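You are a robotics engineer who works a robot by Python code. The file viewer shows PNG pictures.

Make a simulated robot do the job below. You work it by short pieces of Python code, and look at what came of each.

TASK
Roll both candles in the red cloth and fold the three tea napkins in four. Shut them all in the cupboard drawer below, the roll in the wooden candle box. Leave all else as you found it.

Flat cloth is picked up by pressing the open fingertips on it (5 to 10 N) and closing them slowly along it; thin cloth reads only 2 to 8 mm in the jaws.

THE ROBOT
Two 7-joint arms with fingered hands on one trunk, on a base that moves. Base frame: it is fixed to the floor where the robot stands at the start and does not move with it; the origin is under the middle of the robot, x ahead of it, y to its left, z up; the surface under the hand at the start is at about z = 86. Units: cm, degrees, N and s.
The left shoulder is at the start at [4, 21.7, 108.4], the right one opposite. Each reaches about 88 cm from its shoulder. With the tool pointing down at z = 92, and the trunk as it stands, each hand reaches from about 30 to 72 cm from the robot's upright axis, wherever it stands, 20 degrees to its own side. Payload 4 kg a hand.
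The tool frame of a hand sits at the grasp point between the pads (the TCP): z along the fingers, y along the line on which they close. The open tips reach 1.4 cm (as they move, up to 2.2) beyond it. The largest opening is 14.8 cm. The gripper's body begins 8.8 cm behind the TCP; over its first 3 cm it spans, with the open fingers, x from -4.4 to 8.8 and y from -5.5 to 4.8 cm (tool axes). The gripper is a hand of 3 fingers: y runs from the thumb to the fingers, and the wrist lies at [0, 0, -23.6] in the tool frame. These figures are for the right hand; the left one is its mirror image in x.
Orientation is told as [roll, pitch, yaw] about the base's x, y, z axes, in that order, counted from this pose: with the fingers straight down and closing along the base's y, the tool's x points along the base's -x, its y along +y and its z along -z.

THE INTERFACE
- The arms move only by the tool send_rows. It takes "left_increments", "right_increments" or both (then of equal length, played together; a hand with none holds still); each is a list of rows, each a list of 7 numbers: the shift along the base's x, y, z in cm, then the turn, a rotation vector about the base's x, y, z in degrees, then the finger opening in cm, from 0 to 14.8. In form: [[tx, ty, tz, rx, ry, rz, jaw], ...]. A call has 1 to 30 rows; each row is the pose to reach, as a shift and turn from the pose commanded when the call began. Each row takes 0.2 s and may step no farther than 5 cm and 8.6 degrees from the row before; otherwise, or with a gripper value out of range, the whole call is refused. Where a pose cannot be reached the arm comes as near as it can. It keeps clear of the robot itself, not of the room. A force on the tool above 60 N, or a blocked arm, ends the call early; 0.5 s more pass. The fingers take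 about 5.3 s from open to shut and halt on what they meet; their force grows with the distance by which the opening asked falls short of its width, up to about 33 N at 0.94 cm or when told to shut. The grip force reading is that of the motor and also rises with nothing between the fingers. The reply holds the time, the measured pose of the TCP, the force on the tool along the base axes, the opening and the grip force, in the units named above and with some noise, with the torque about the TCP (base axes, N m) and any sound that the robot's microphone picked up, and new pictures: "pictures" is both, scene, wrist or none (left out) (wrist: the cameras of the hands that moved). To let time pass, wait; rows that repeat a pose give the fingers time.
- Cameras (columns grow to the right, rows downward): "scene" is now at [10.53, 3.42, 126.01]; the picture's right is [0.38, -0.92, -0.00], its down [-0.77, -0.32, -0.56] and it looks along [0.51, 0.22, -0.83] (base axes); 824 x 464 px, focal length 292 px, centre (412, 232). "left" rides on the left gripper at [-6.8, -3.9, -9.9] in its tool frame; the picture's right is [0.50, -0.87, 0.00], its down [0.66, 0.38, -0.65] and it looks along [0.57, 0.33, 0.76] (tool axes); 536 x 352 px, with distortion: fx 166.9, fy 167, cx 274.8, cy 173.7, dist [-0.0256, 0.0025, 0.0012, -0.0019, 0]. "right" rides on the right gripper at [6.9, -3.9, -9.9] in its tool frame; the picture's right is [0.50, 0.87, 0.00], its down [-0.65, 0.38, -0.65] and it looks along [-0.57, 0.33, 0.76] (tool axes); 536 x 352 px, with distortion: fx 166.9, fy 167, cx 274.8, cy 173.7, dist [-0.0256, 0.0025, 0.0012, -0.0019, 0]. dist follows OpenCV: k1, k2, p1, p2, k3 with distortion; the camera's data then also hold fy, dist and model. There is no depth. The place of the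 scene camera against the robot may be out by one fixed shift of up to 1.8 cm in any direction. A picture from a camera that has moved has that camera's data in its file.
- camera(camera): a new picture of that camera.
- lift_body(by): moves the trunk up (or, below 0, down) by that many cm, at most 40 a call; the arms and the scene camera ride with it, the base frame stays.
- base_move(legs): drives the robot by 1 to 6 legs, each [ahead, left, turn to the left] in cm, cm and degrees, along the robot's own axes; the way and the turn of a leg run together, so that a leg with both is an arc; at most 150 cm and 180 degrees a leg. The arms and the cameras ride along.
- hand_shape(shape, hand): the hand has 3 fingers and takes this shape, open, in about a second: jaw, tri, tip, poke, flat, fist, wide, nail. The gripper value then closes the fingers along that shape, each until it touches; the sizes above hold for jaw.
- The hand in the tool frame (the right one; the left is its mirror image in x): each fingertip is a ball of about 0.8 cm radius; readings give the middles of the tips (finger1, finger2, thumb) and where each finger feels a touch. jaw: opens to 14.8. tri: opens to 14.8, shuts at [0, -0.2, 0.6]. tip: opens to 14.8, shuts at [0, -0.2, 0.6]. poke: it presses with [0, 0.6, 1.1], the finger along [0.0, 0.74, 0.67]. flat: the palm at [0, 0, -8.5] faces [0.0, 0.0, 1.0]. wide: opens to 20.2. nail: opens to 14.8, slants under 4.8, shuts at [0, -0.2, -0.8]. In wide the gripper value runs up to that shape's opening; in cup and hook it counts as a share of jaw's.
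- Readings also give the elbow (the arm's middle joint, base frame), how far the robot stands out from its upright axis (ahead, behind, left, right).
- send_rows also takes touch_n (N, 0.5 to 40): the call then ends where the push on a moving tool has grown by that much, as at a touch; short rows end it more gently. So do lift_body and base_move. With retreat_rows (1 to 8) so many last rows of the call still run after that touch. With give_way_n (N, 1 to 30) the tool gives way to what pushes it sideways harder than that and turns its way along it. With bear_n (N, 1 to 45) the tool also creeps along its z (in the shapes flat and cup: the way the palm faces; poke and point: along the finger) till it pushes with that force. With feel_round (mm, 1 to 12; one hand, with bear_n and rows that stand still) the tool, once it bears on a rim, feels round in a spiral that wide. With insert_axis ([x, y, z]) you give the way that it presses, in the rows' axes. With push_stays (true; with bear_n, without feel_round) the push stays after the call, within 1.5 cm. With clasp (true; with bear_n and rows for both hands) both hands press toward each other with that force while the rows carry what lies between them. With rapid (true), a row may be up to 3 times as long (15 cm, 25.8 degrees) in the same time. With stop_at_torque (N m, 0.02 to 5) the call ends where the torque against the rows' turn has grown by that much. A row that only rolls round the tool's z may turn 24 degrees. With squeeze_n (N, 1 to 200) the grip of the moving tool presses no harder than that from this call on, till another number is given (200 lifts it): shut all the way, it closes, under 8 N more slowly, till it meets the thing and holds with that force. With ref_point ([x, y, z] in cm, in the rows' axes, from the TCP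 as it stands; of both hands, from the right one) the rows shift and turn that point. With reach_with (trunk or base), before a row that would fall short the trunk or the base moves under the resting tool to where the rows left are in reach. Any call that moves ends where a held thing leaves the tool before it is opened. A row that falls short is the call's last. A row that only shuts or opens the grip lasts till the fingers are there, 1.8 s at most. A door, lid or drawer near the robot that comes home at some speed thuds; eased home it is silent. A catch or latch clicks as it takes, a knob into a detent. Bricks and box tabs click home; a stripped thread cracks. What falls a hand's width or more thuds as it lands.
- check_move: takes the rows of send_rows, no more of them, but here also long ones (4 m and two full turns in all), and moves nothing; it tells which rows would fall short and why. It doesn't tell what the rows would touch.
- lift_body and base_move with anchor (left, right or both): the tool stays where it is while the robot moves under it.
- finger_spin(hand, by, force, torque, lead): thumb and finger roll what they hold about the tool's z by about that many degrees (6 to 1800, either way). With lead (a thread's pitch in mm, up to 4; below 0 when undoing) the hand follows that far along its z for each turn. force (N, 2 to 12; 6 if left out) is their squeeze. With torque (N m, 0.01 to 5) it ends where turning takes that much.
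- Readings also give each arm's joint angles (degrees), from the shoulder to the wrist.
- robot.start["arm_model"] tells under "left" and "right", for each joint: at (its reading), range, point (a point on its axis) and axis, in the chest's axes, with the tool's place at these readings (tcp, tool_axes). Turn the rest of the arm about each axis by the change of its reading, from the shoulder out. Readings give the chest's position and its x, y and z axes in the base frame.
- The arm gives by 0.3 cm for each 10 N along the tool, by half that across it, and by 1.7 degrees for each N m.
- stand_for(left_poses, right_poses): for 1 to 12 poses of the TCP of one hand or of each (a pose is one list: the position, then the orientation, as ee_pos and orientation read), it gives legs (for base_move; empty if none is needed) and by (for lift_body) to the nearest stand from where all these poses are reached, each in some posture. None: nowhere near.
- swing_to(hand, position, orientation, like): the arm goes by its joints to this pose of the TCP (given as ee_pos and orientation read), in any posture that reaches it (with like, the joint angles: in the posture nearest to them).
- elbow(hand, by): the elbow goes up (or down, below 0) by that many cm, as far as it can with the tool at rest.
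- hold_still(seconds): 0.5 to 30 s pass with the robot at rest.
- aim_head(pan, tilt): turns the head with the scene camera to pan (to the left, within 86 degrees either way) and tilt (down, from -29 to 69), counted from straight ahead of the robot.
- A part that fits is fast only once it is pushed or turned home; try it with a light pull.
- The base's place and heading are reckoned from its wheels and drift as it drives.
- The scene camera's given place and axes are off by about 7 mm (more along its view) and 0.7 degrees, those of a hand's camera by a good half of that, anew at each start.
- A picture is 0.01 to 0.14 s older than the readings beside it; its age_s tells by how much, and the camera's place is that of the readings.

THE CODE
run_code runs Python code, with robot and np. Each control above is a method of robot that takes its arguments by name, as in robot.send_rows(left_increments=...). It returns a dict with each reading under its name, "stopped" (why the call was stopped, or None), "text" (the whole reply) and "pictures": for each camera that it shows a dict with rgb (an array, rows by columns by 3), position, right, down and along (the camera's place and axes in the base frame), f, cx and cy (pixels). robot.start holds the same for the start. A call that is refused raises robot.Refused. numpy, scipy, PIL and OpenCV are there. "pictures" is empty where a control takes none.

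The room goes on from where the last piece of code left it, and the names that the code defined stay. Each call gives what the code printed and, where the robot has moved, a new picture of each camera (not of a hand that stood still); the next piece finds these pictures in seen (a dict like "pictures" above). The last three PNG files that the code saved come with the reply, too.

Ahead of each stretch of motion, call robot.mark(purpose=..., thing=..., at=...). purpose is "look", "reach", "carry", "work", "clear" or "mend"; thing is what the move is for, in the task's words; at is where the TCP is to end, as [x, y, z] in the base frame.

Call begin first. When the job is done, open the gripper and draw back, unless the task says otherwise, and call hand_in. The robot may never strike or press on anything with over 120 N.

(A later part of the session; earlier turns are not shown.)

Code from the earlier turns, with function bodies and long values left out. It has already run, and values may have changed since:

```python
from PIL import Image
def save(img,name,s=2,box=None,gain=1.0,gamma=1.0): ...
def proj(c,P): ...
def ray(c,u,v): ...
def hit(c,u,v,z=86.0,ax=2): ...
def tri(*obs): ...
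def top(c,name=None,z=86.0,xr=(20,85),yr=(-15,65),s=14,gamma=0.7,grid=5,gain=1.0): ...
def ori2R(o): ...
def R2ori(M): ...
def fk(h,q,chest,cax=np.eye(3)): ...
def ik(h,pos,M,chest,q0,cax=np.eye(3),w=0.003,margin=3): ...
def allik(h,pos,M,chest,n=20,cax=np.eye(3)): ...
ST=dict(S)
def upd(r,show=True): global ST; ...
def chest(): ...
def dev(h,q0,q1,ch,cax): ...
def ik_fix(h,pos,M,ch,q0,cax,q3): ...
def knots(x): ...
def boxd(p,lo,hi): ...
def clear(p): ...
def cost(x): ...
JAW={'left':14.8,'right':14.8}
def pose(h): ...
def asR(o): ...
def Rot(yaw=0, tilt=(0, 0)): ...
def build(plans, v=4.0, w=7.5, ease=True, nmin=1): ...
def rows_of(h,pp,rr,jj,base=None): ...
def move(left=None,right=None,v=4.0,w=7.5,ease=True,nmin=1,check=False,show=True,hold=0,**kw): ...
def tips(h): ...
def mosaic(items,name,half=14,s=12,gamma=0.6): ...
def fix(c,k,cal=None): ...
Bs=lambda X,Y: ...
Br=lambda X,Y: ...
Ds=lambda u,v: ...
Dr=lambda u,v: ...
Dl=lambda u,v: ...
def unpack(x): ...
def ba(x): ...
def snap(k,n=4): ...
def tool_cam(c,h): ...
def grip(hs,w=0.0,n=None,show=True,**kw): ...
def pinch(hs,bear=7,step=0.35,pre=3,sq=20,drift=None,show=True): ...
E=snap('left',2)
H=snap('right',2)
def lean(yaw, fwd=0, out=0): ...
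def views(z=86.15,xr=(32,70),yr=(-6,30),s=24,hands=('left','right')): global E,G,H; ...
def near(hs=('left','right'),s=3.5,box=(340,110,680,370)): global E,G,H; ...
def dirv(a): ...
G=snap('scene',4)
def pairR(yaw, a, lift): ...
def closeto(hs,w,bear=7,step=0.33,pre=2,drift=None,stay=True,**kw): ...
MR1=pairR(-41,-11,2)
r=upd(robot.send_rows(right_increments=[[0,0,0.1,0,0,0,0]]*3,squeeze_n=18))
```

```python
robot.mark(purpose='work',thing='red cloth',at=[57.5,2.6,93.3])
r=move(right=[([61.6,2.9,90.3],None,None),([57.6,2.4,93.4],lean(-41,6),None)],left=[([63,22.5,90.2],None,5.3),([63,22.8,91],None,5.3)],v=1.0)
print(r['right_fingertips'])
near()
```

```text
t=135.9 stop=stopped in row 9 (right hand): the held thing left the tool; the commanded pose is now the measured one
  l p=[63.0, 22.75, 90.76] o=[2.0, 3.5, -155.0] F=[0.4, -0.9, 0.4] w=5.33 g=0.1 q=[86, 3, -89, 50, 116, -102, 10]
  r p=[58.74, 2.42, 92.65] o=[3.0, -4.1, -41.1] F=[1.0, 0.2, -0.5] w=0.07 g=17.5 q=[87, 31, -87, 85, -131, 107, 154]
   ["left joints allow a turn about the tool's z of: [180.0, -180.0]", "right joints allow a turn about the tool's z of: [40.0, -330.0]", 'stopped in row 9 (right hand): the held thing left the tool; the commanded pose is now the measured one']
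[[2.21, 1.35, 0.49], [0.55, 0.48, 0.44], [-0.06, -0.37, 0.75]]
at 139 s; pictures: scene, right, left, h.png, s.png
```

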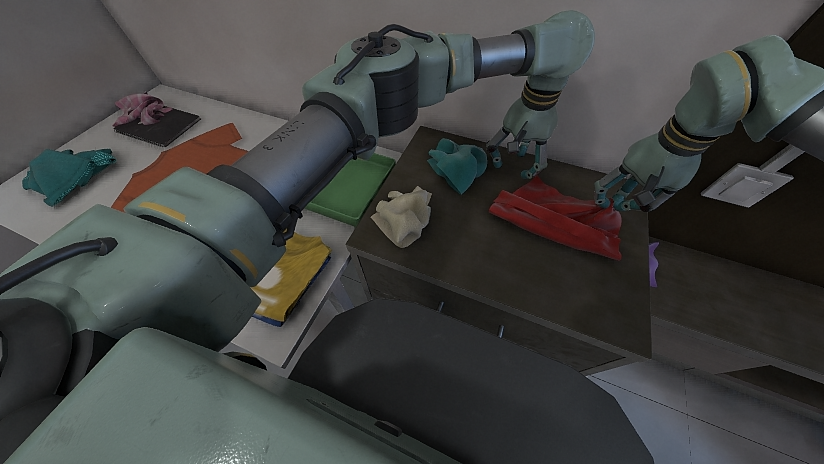

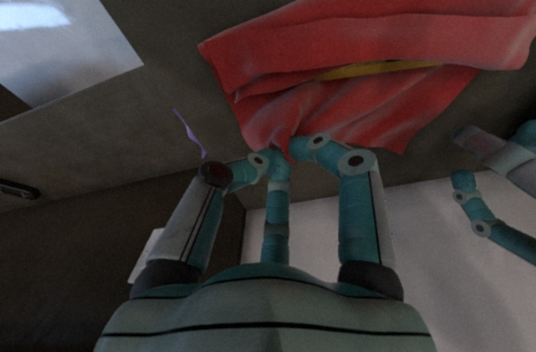

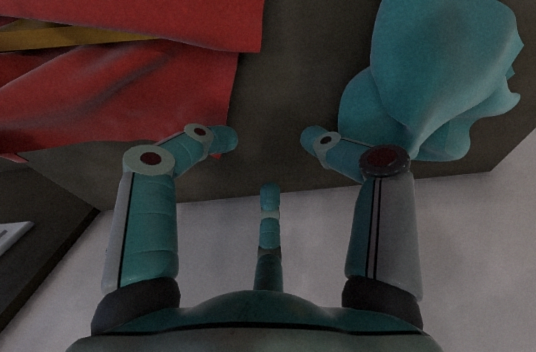

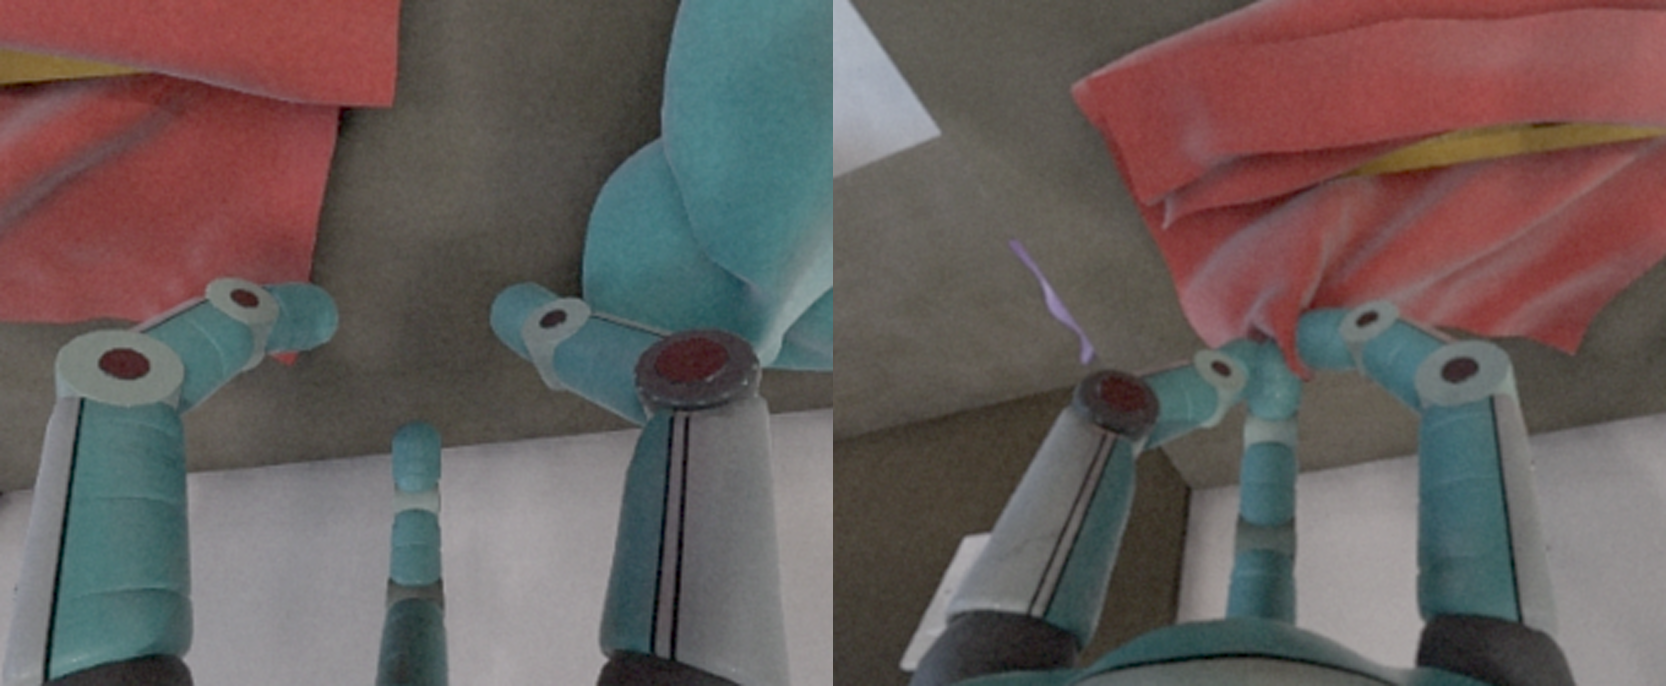

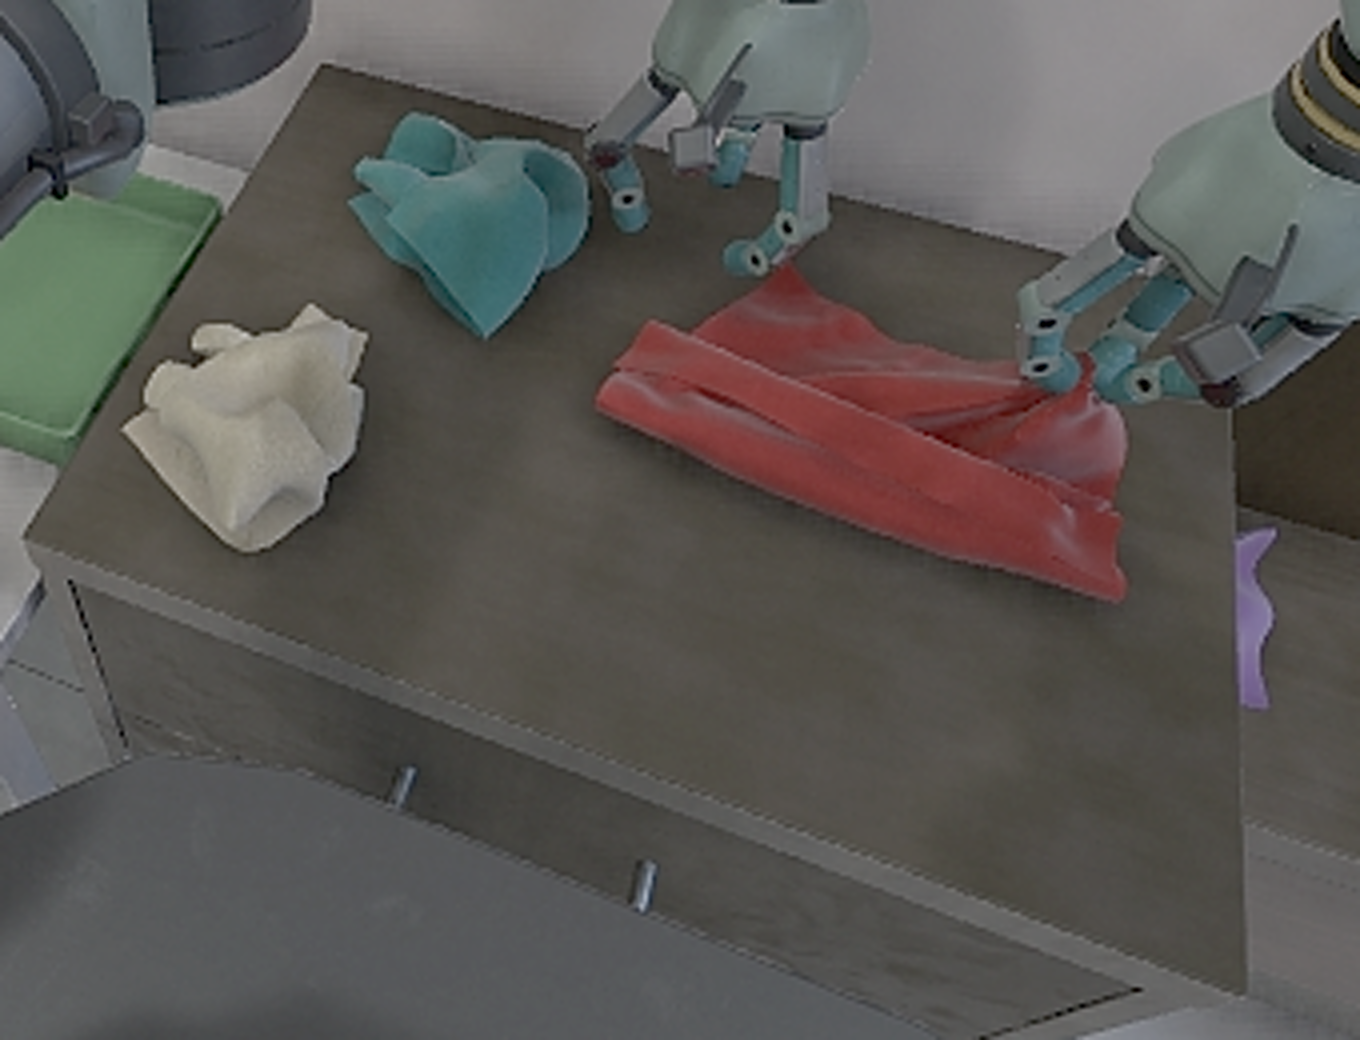

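```python
JAW['right']=0
a=top(E,None,z=86.3,xr=(50,70),yr=(6,28),s=34,grid=2); b=top(H,None,z=86.3,xr=(50,70),yr=(4,26),s=34,grid=2)
Image.fromarray(np.hstack([a,b])).save('t.png')
top(G,'s.png',z=86.3,xr=(46,72),yr=(-4,28),s=36,grid=2,gamma=0.8,gain=1.5)
```

```text
at 139 s; pictures: t.png, s.png
```

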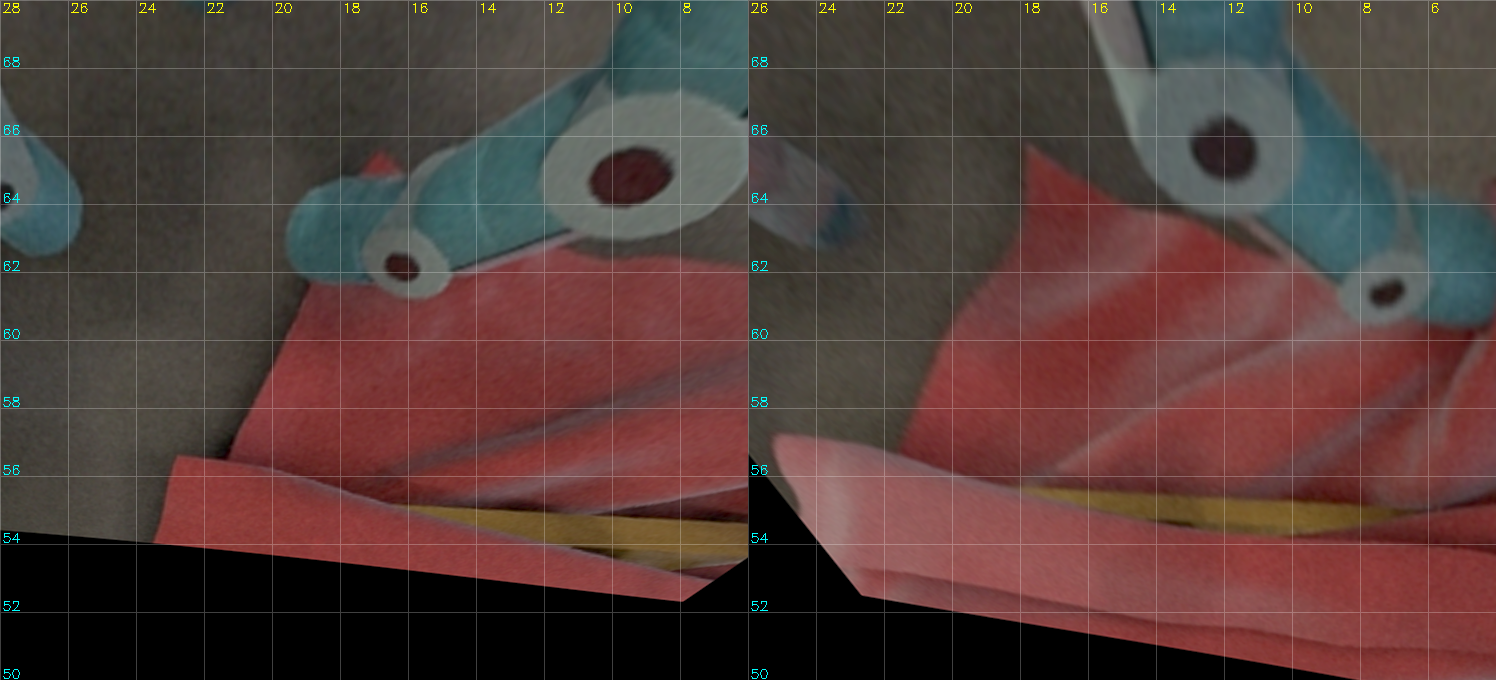

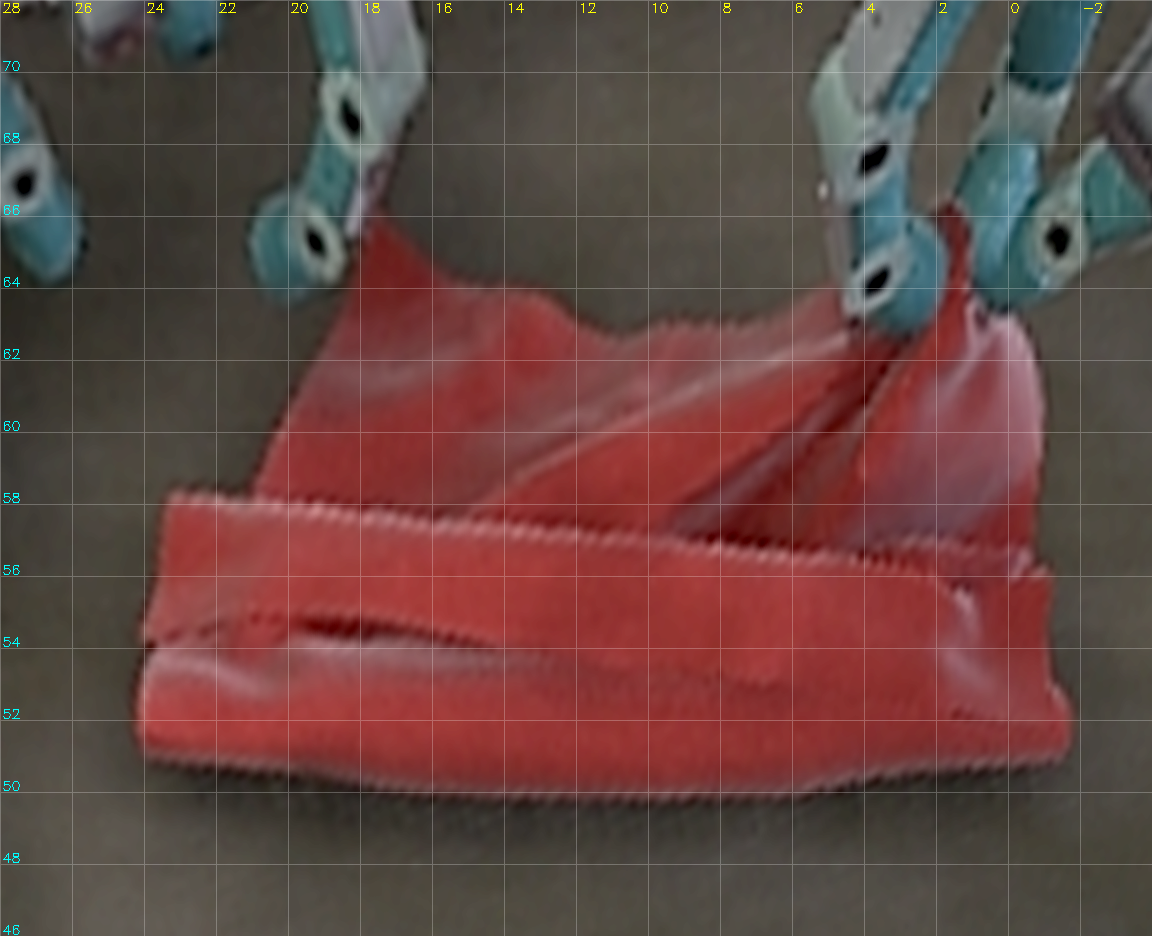

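```python
robot.mark(purpose='reach',thing='red cloth',at=[62.9,16.5,87.6])
ML2=pairR(225,15,2.5)
pl=[([63,17.2,90.2],ML2,6.4),([62.9,16.5,87.8],ML2,6.4)]; pr=[([58.9,3.0,91.7],None,0),([59,3.4,91.0],None,0)]
r=move(left=pl,right=pr,check=True)
r=move(left=pl,right=pr,v=1.6)
def slowpinch(hs,bear=8,sq1=5,sq2=18,pre=4,second=True):
    if isinstance(hs,str): hs=[hs]
    r=upd(robot.send_rows(**{h+'_increments':[[0,0,0,0,0,0,JAW[h]]]*pre+[[0,0,0,0,0,0,0]] for h in hs},bear_n=bear,squeeze_n=sq1,push_stays=True))
    for h in hs: JAW[h]=0; print('  ',h,r[h+'_fingertips'],r.get(h+'_touch'))
    if second:
        r=upd(robot.send_rows(**{h+'_increments':[[0,0,0.1,0,0,0,0]]*3 for h in hs},squeeze_n=sq2))
        for h in hs: print('  ',h,r[h+'_fingertips'],r.get(h+'_touch'))
    return r
robot.mark(purpose='work',thing='red cloth',at=[62.9,16.5,87.5])
if not r['stopped']: r=slowpinch('left',second=False)
near()
```

```text
5 rows: every row is in reach
left fingertips at the last pose, as now bent (base frame): [[62.0, 13.2, 87.1], [66.2, 17.5, 87.4], [60.4, 19.0, 87.1]]
right fingertips at the last pose, as now bent (base frame): [[58.1, 5.5, 90.5], [58.8, 4.2, 90.7], [58.8, 3.2, 90.4]]
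t=143.0 stop=None
  l p=[62.86, 16.51, 87.8] o=[1.3, 2.1, -134.8] F=[-0.2, -0.3, 1.2] w=6.31 g=0.1 q=[84, -10, -91, 32, 116, -100, 25]
  r p=[59.05, 3.41, 91.02] o=[3.0, -4.0, -41.1] F=[0.8, 0.5, 0.1] w=0.07 g=18.0 q=[85, 29, -87, 83, -132, 105, 155]
   ["left joints allow a turn about the tool's z of: [200.0, -150.0]", "right joints allow a turn about the tool's z of: [30.0, -330.0]"]
t=147.8 stop=None
  l p=[62.95, 16.65, 87.59] o=[1.4, 2.3, -134.9] F=[-0.1, 1.1, 7.0] w=0.41 g=5.2 q=[84, -10, -90, 31, 115, -100, 24]
  r p=[58.98, 3.39, 91.01] o=[3.0, -4.0, -41.1] F=[0.3, 0.6, 0.0] w=0.07 g=17.7 q=[85, 30, -87, 83, -132, 105, 155]
   left [[-1.6, 0.9, 0.34], [0.5, 0.52, 0.68], [0.02, -0.49, 0.61]] None
at 151 s; pictures: scene, right, left, h.png, s.png
```

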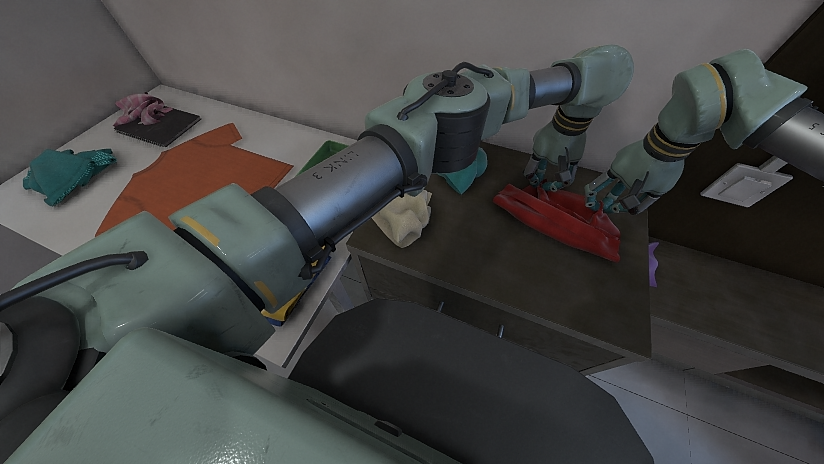

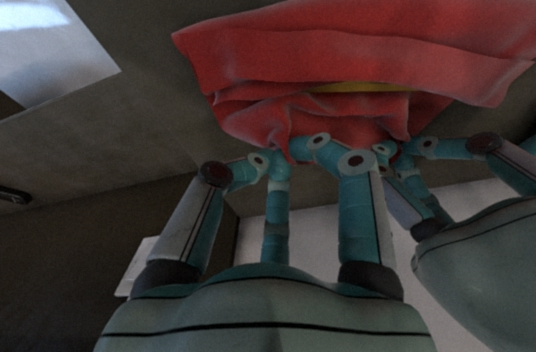

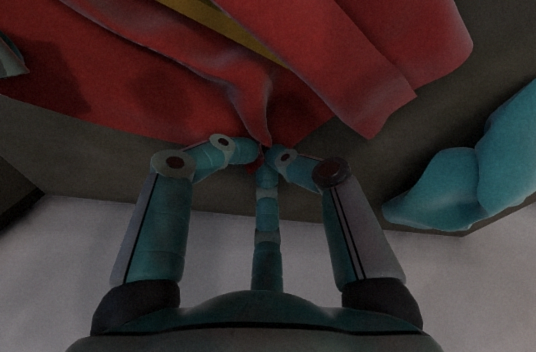

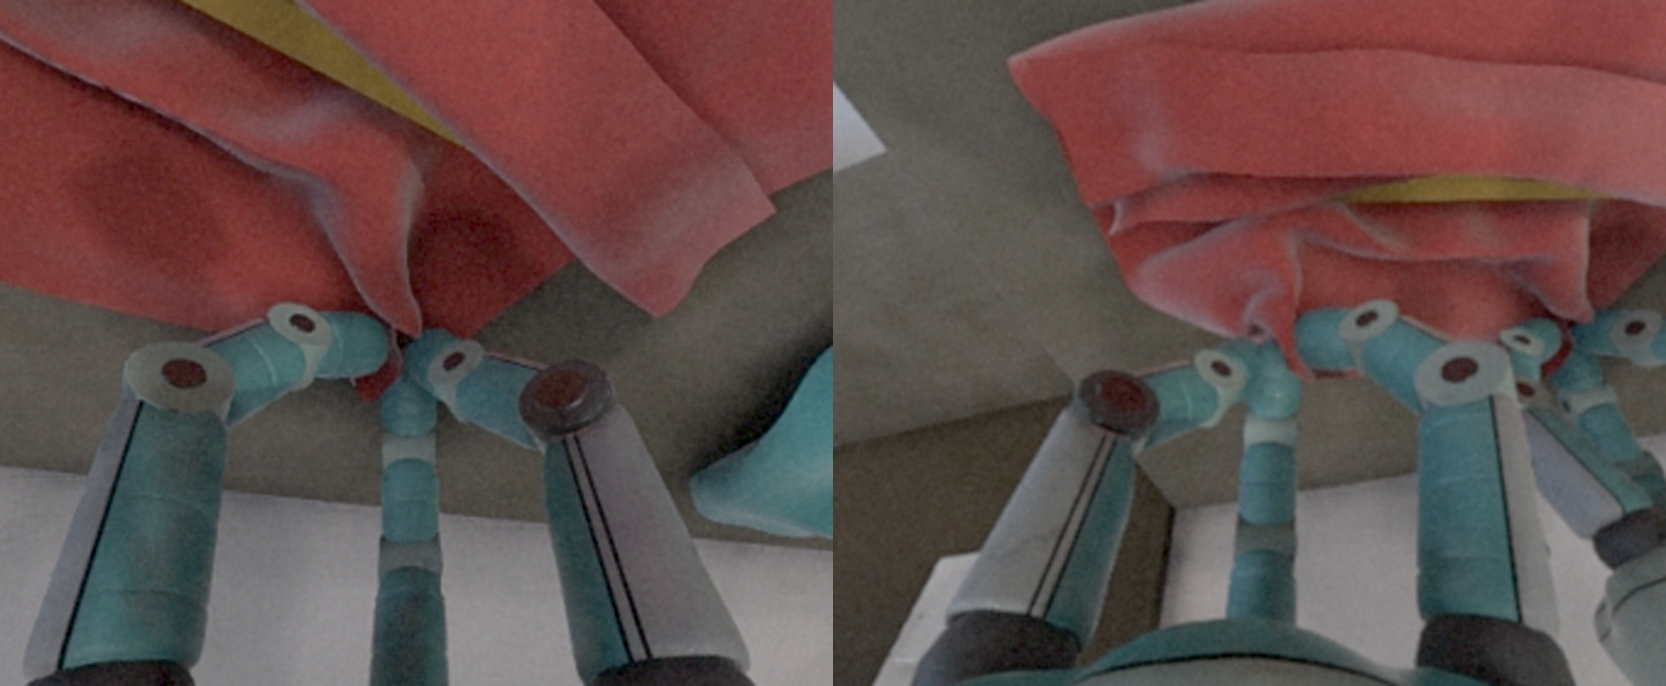

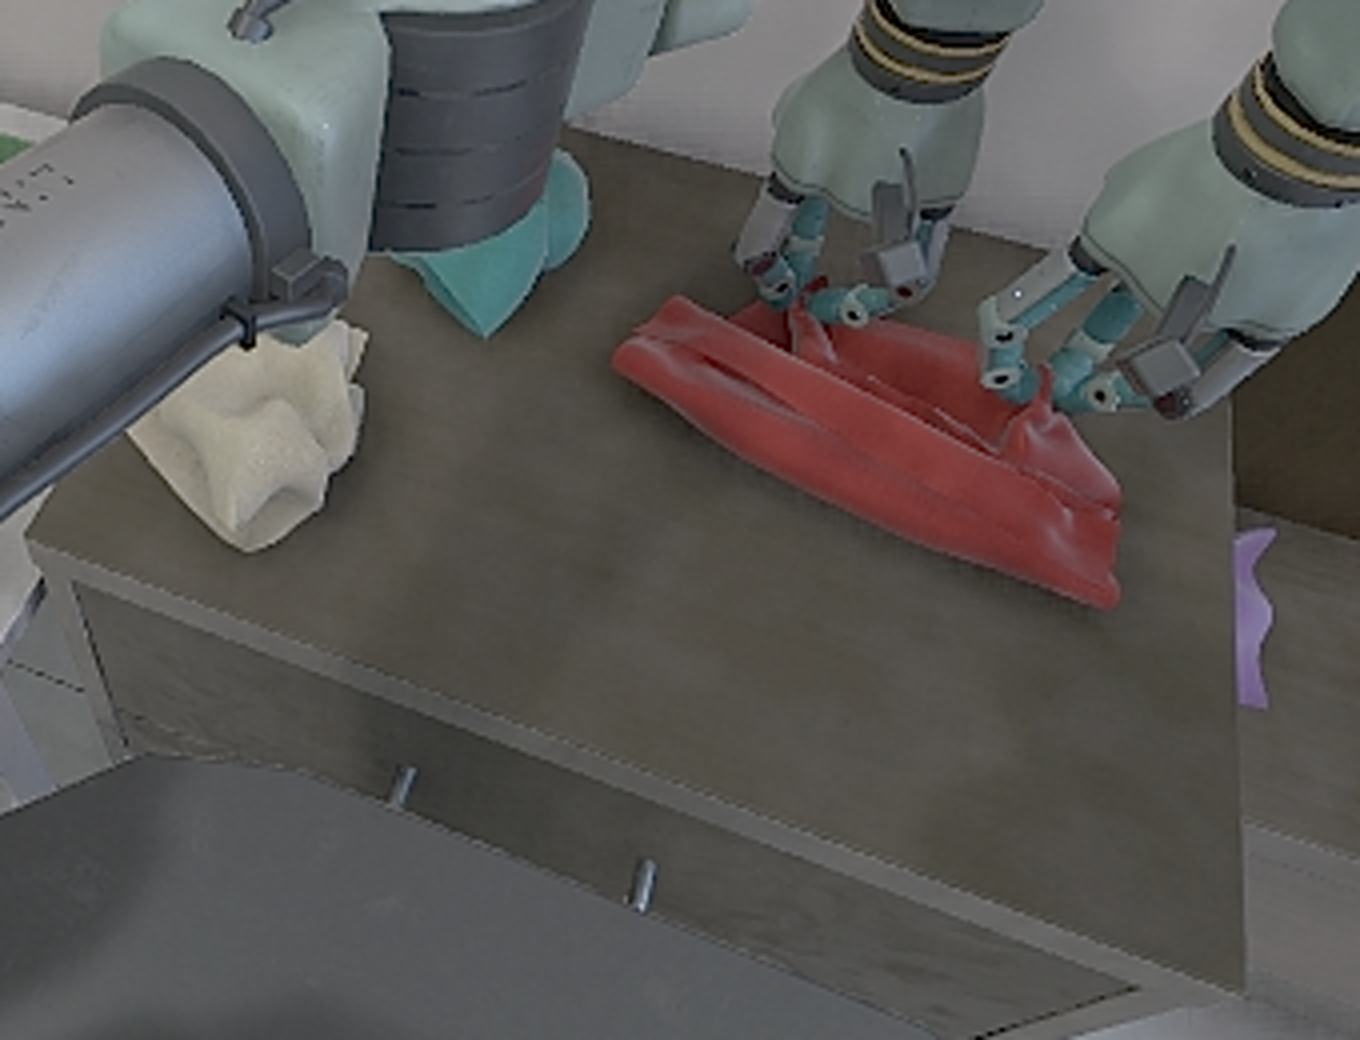

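```python
r=upd(robot.send_rows(left_increments=[[0,0,0.1,0,0,0,0]]*3,right_increments=[[0,0,0,0,0,0,0]]*3,squeeze_n=26)); print(r['left_fingertips'],r['right_fingertips'])
robot.mark(purpose='work',thing='red cloth',at=[53,19.5,93])
def movec(left=None,right=None,tries=3,**kw):
    # as move, but goes on after a 'held thing left' stop if the grip force shows the cloth is still there
    for i in range(tries):
        r=move(left=left,right=right,**kw)
        if not (r['stopped'] and 'held thing left' in r['stopped']): return r
        hs=[h for h,x in (('left',left),('right',right)) if x]
        if any(JAW[h]<0.5 and ST[h+'_gripper_force']<10 for h in hs): return r
        h=hs[0]; pl_=left if h=='left' else right; p=pose(h)[0]
        k=int(np.argmin([np.linalg.norm(np.array(w[0])-p) for w in pl_]))
        if k<len(pl_)-1 and np.linalg.norm(np.array(pl_[k+1][0])-p)<np.linalg.norm(np.array(pl_[k+1][0])-np.array(pl_[k][0]))+0.5: k+=1
        left=left[k:] if left else None; right=right[k:] if right else None
    return r
pl=[([62,17.3,90.3],None,None),([58,18.8,93.3],lean(220,6),None),([53.5,19.4,93.3],lean(215,12),None)]
pr=[([58.7,3.0,91.8],None,None),([56.5,2.3,93.2],lean(-41,8),None),([52.8,2.2,93.0],lean(-38,12),None)]
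r=movec(left=pl,right=pr,v=1.0,w=4); print(r['left_fingertips'],r['right_fingertips'])
near()
```

```text
t=154.6 stop=None
  l p=[62.95, 16.54, 87.54] o=[1.4, 2.2, -134.9] F=[-0.7, -0.2, 5.7] w=0.29 g=25.7 q=[84, -10, -90, 31, 115, -100, 24]
  r p=[59.0, 3.4, 90.99] o=[3.0, -4.0, -41.1] F=[0.7, 1.4, 0.0] w=0.12 g=26.0 q=[85, 30, -87, 83, -132, 105, 155]
[[-1.16, 0.67, 0.24], [0.23, 0.63, 0.55], [0.01, -0.26, 0.47]] [[2.15, 0.97, 0.31], [0.81, 0.29, 0.24], [0.07, -0.28, 0.54]]
t=158.6 stop=None
  l p=[53.2, 19.17, 93.21] o=[8.0, 8.8, -144.2] F=[0.0, -7.4, 0.9] w=0.22 g=25.9 q=[90, 12, -93, 91, 109, -99, 52]
  r p=[52.79, 2.59, 93.09] o=[7.0, -9.8, -38.5] F=[0.6, 7.0, -0.8] w=0.0 g=25.2 q=[86, 38, -87, 108, -138, 107, 167]
   ["left joints allow a turn about the tool's z of: [240.0, -150.0]", "right joints allow a turn about the tool's z of: [20.0, -360.0]"]
[[-1.26, 0.94, 0.14], [0.11, 0.85, 0.59], [0.05, 0.0, 0.43]] [[0.98, 0.31, -0.01], [2.95, -1.02, -1.77], [0.02, 1.49, -0.5]]
at 161 s; pictures: scene, right, left, h.png, s.png
```

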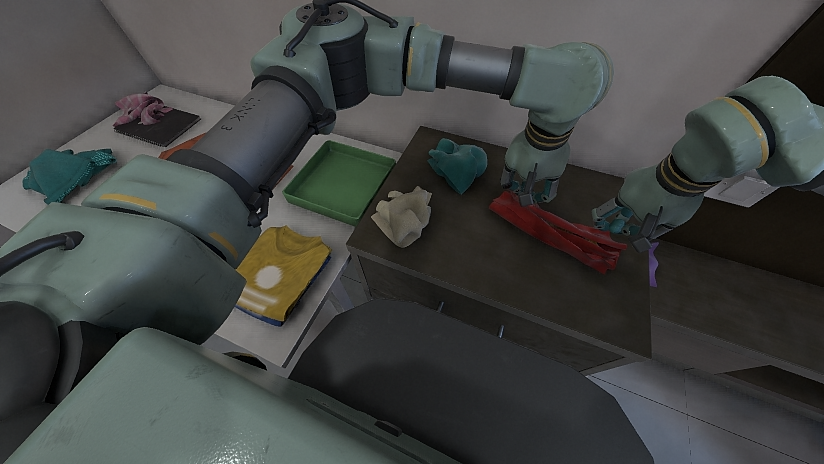

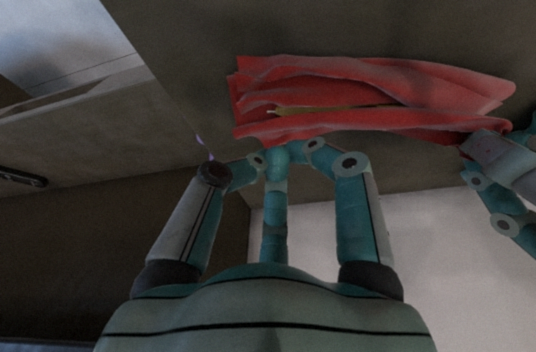

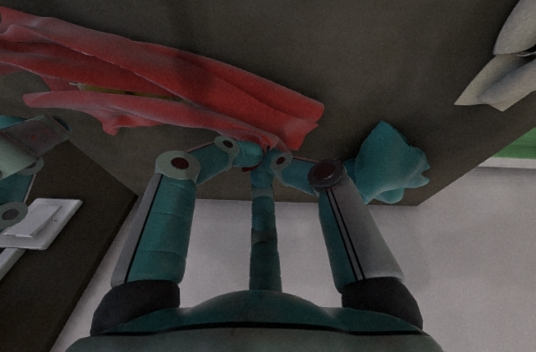

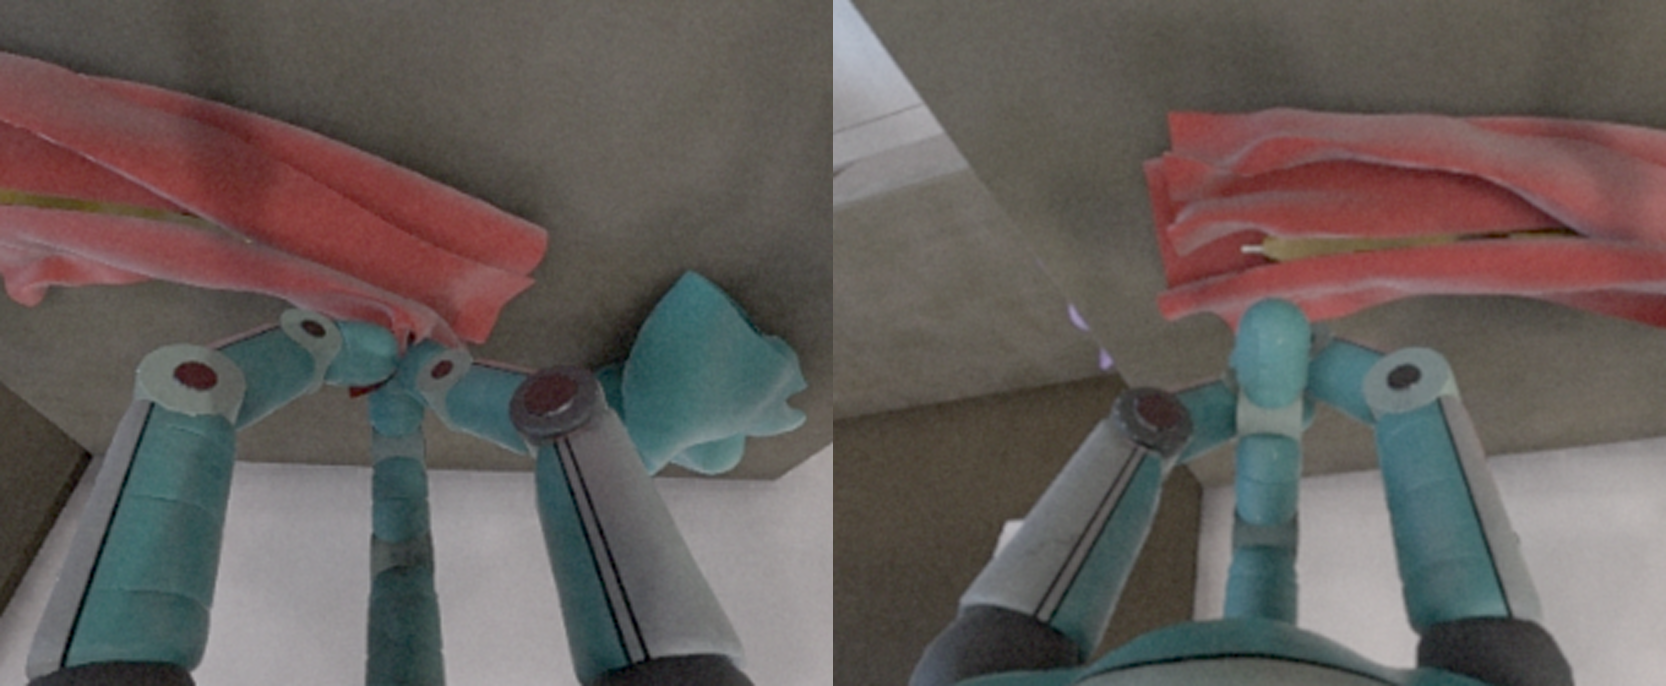

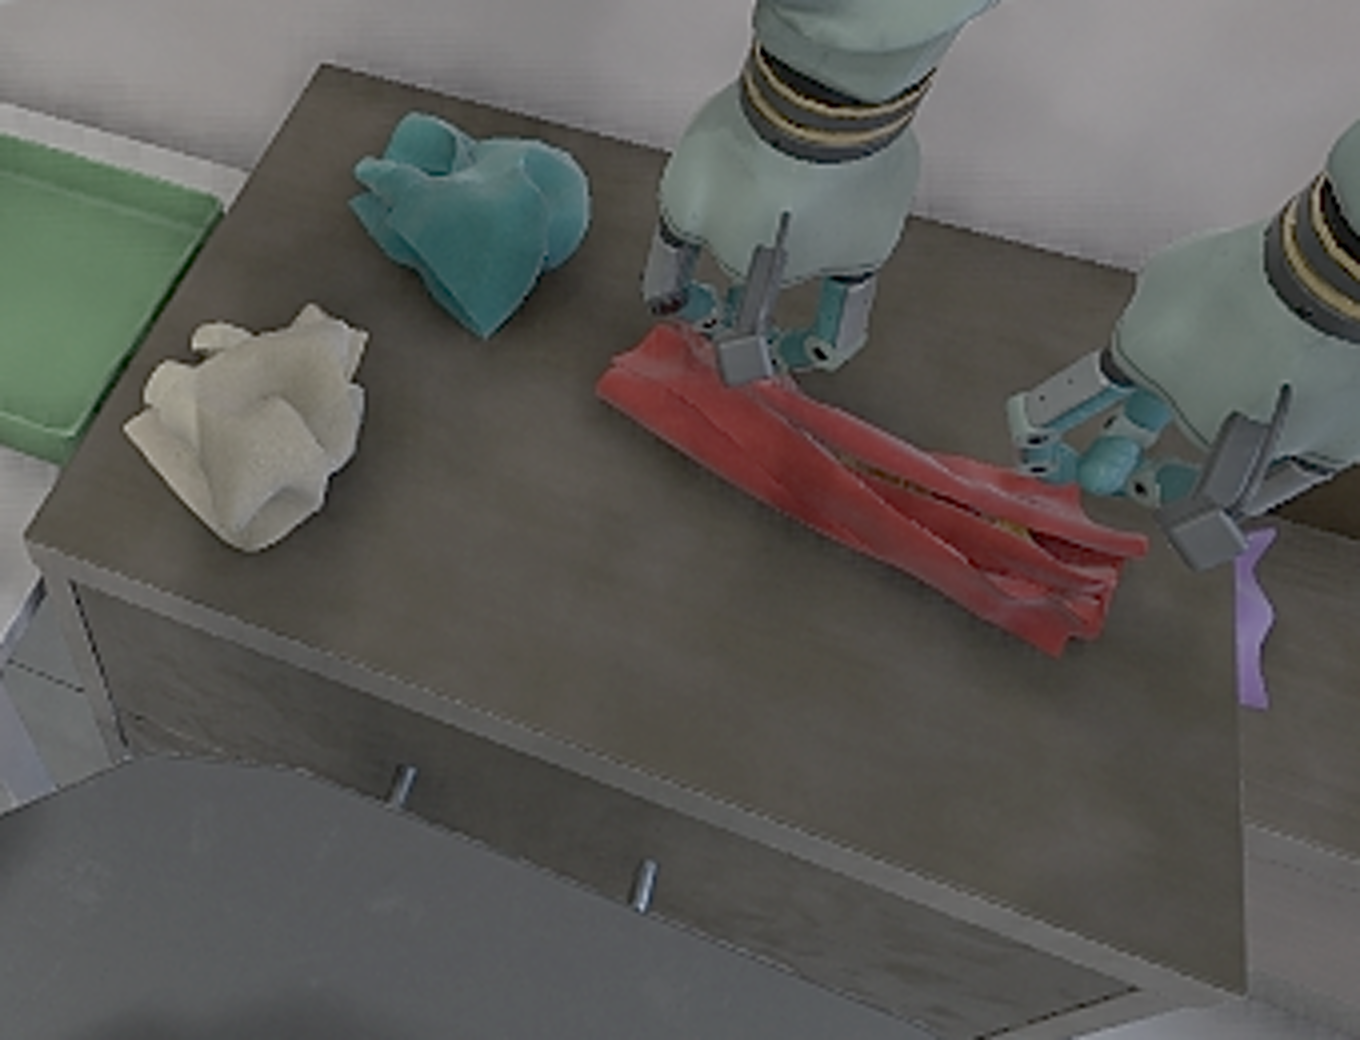

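```python
robot.mark(purpose='mend',thing='red cloth',at=[57,-3,95])
r=move(right=[([56,-2.5,95],lean(-20,4),6.0)],v=2.5)
print(r['right_fingertips'],r['left_fingertips'])
near()
G=snap('scene',4); top(G,'s.png',z=87.5,xr=(42,68),yr=(-6,28),s=36,grid=2,gamma=0.8,gain=1.5)
top(H,'t.png',z=87.5,xr=(42,68),yr=(-6,28),s=36,grid=2,gamma=0.8,gain=1.5)
```

```text
t=163.8 stop=None
  l p=[53.28, 19.5, 93.11] o=[7.6, 9.1, -144.3] F=[-0.3, -0.7, 0.4] w=0.19 g=26.0 q=[90, 12, -93, 91, 109, -99, 52]
  r p=[56.01, -2.89, 94.88] o=[0.7, -4.1, -20.1] F=[0.0, 0.5, -0.5] w=5.88 g=0.0 q=[91, 40, -90, 93, -126, 107, 132]
   ["right joints allow a turn about the tool's z of: [60.0, -310.0]"]
[[3.19, 1.9, 0.7], [-3.3, 1.92, 0.53], [0.02, -3.83, 0.63]] [[-1.15, 0.71, 0.25], [0.03, 0.79, 0.55], [0.04, -0.09, 0.37]]
at 164 s; pictures: scene, right, h.png, s.png, t.png
```

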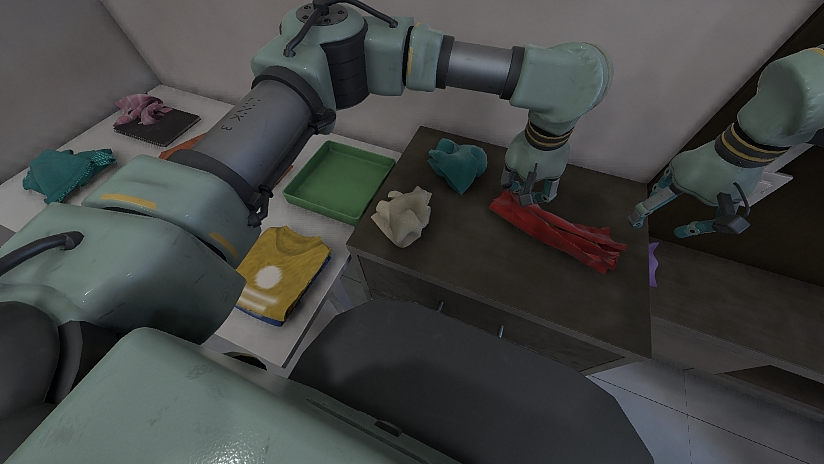

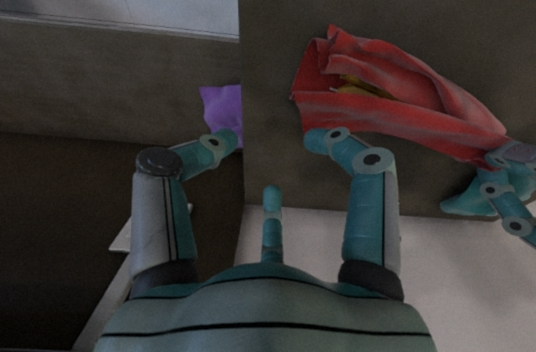

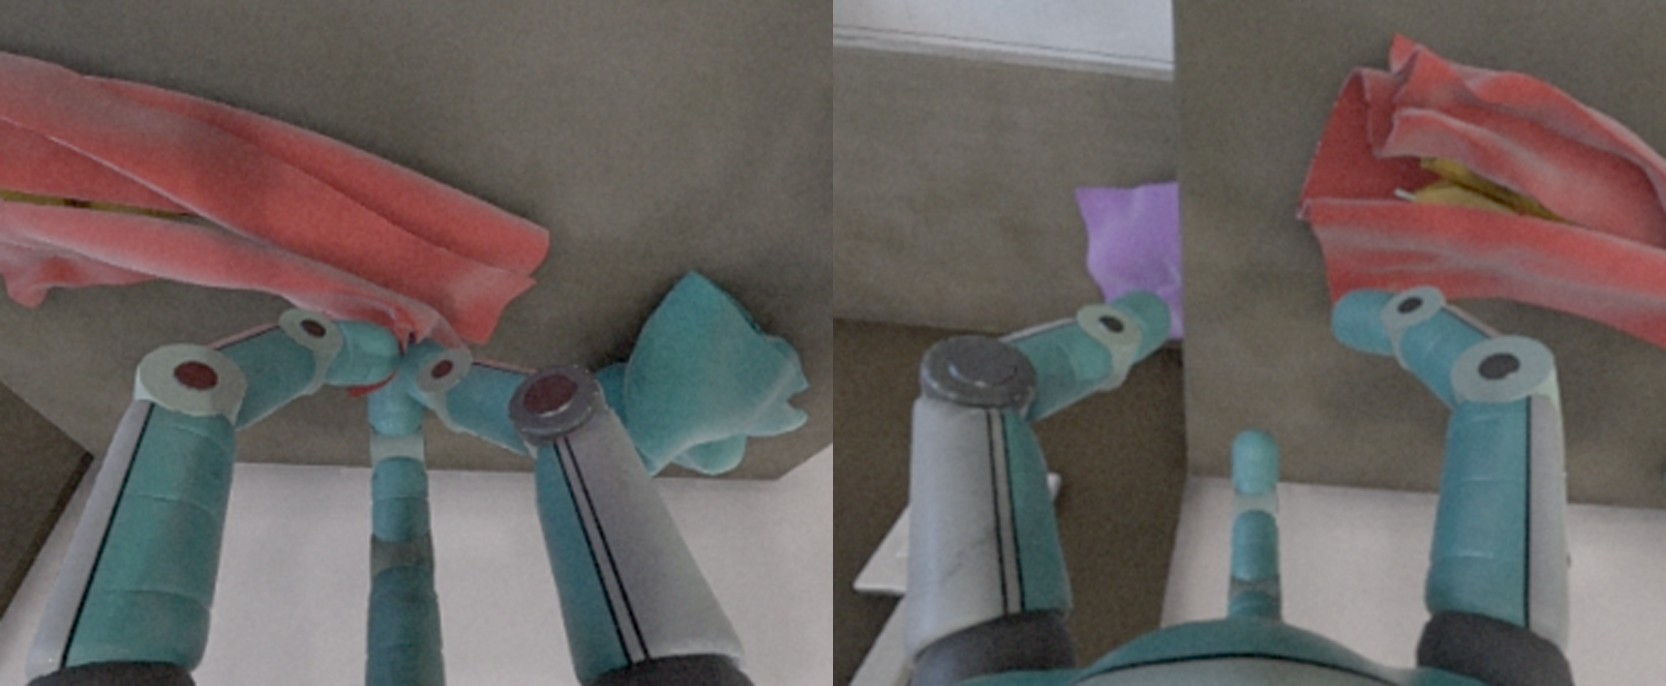

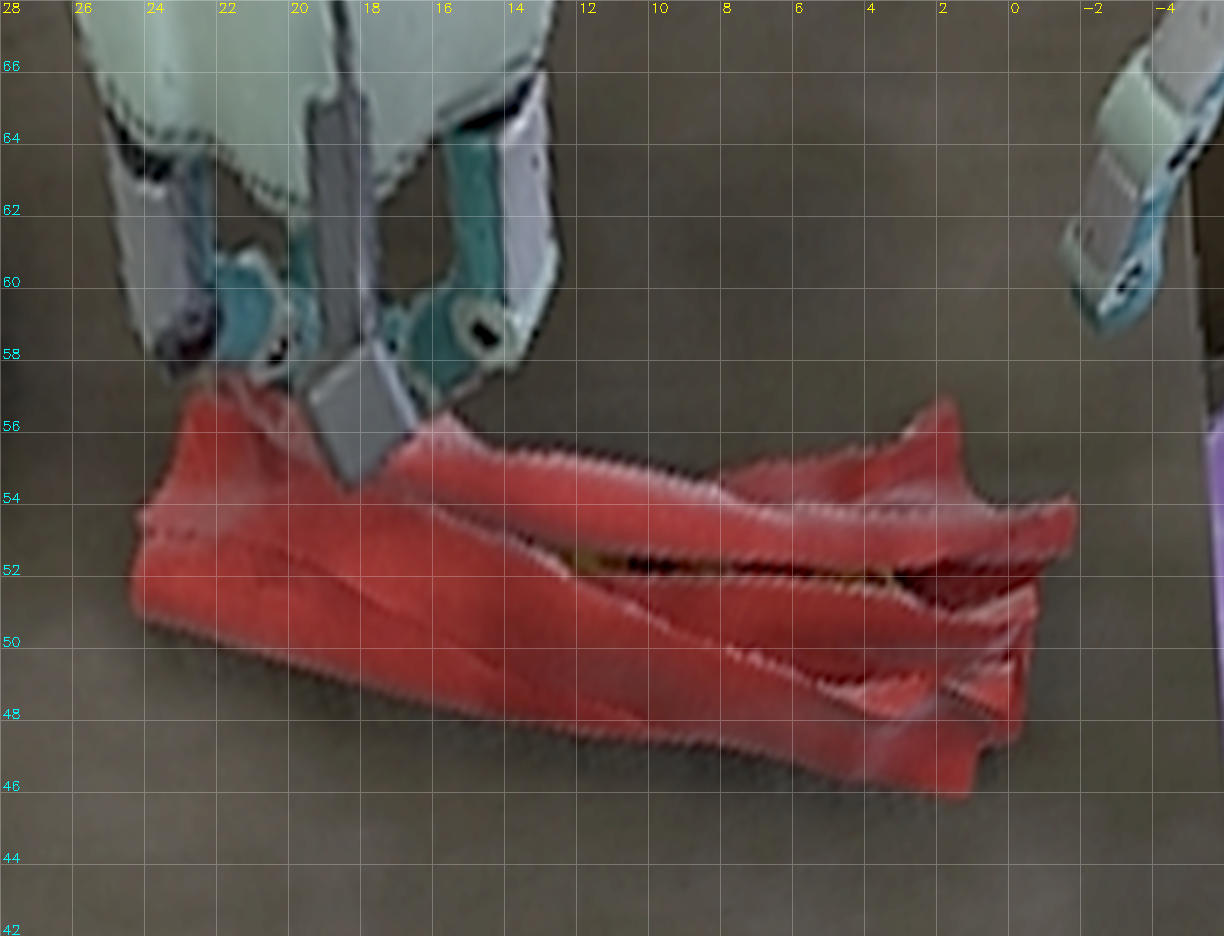

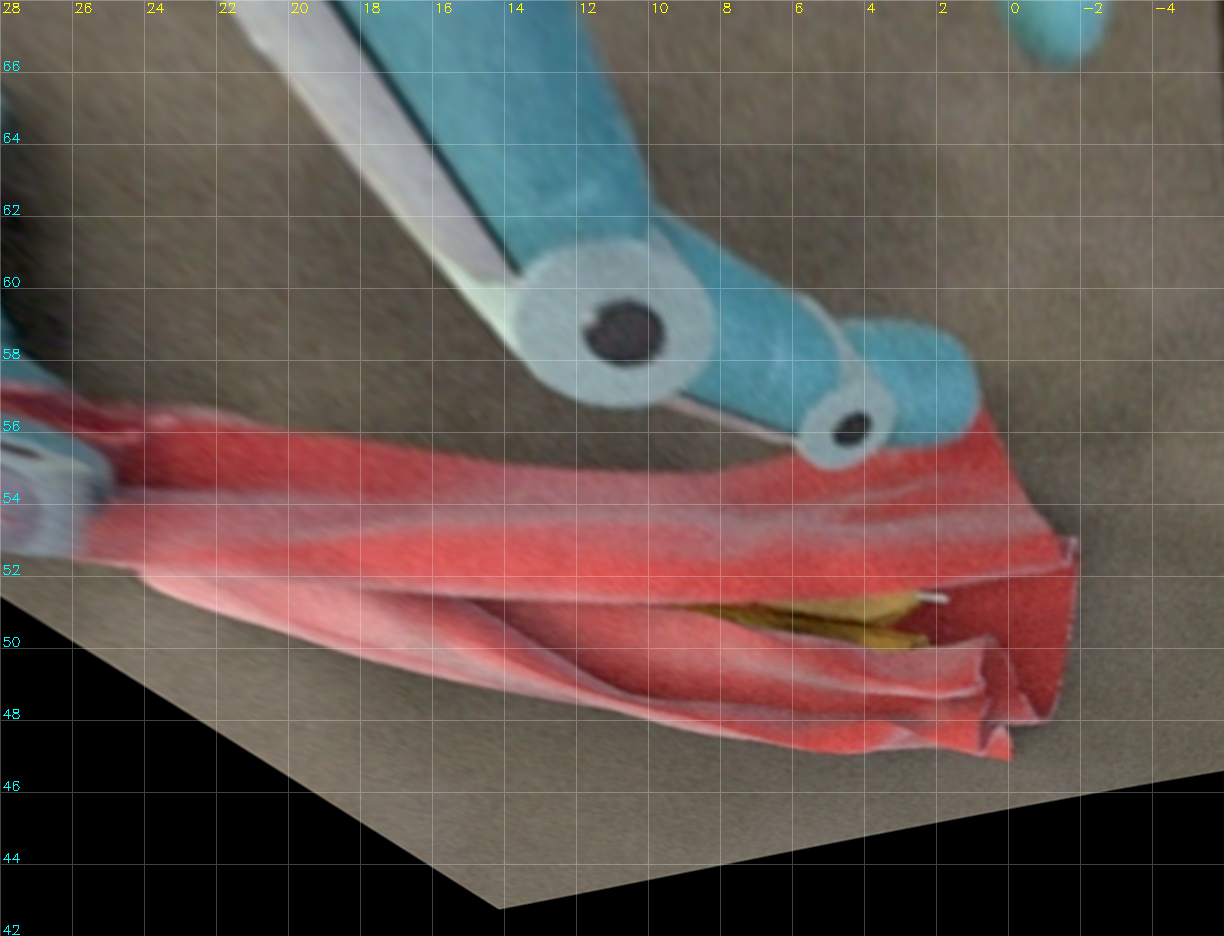

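```python
robot.mark(purpose='mend',thing='red cloth',at=[61.8,19.6,89])
pl=[([57.5,19.5,92.8],lean(220,6),None),([61.6,19.4,89.2],lean(222,3),None)]
pr=[([51,-2.5,95.5],lean(-5,0),5.5),([47,-1,94.5],lean(10,0),5.0)]
r=move(left=pl,right=pr,v=1.2,w=5,squeeze_n=18)
print(r['right_fingertips'],r['left_fingertips'])
near()
save(H,'r.png',3,gamma=0.6)
```

```text
t=167.4 stop=None
  l p=[61.79, 19.27, 89.15] o=[2.3, 2.2, -138.3] F=[0.0, -0.3, 0.1] w=0.12 g=18.2 q=[85, 0, -89, 49, 115, -101, 29]
  r p=[47.01, -1.01, 94.56] o=[0.1, -0.1, 10.0] F=[0.7, 0.2, -0.8] w=5.09 g=0.1 q=[93, 44, -92, 111, -122, 107, 116]
   ["left joints allow a turn about the tool's z of: [200.0, -150.0]", "right joints allow a turn about the tool's z of: [80.0, -290.0]"]
[[2.86, 1.6, 0.57], [-2.9, 1.55, 0.6], [0.0, -3.37, 0.63]] [[-1.32, 0.71, 0.24], [0.03, 0.79, 0.55], [-0.06, -0.15, 0.47]]
at 167 s; pictures: scene, right, left, h.png, s.png, r.png
```

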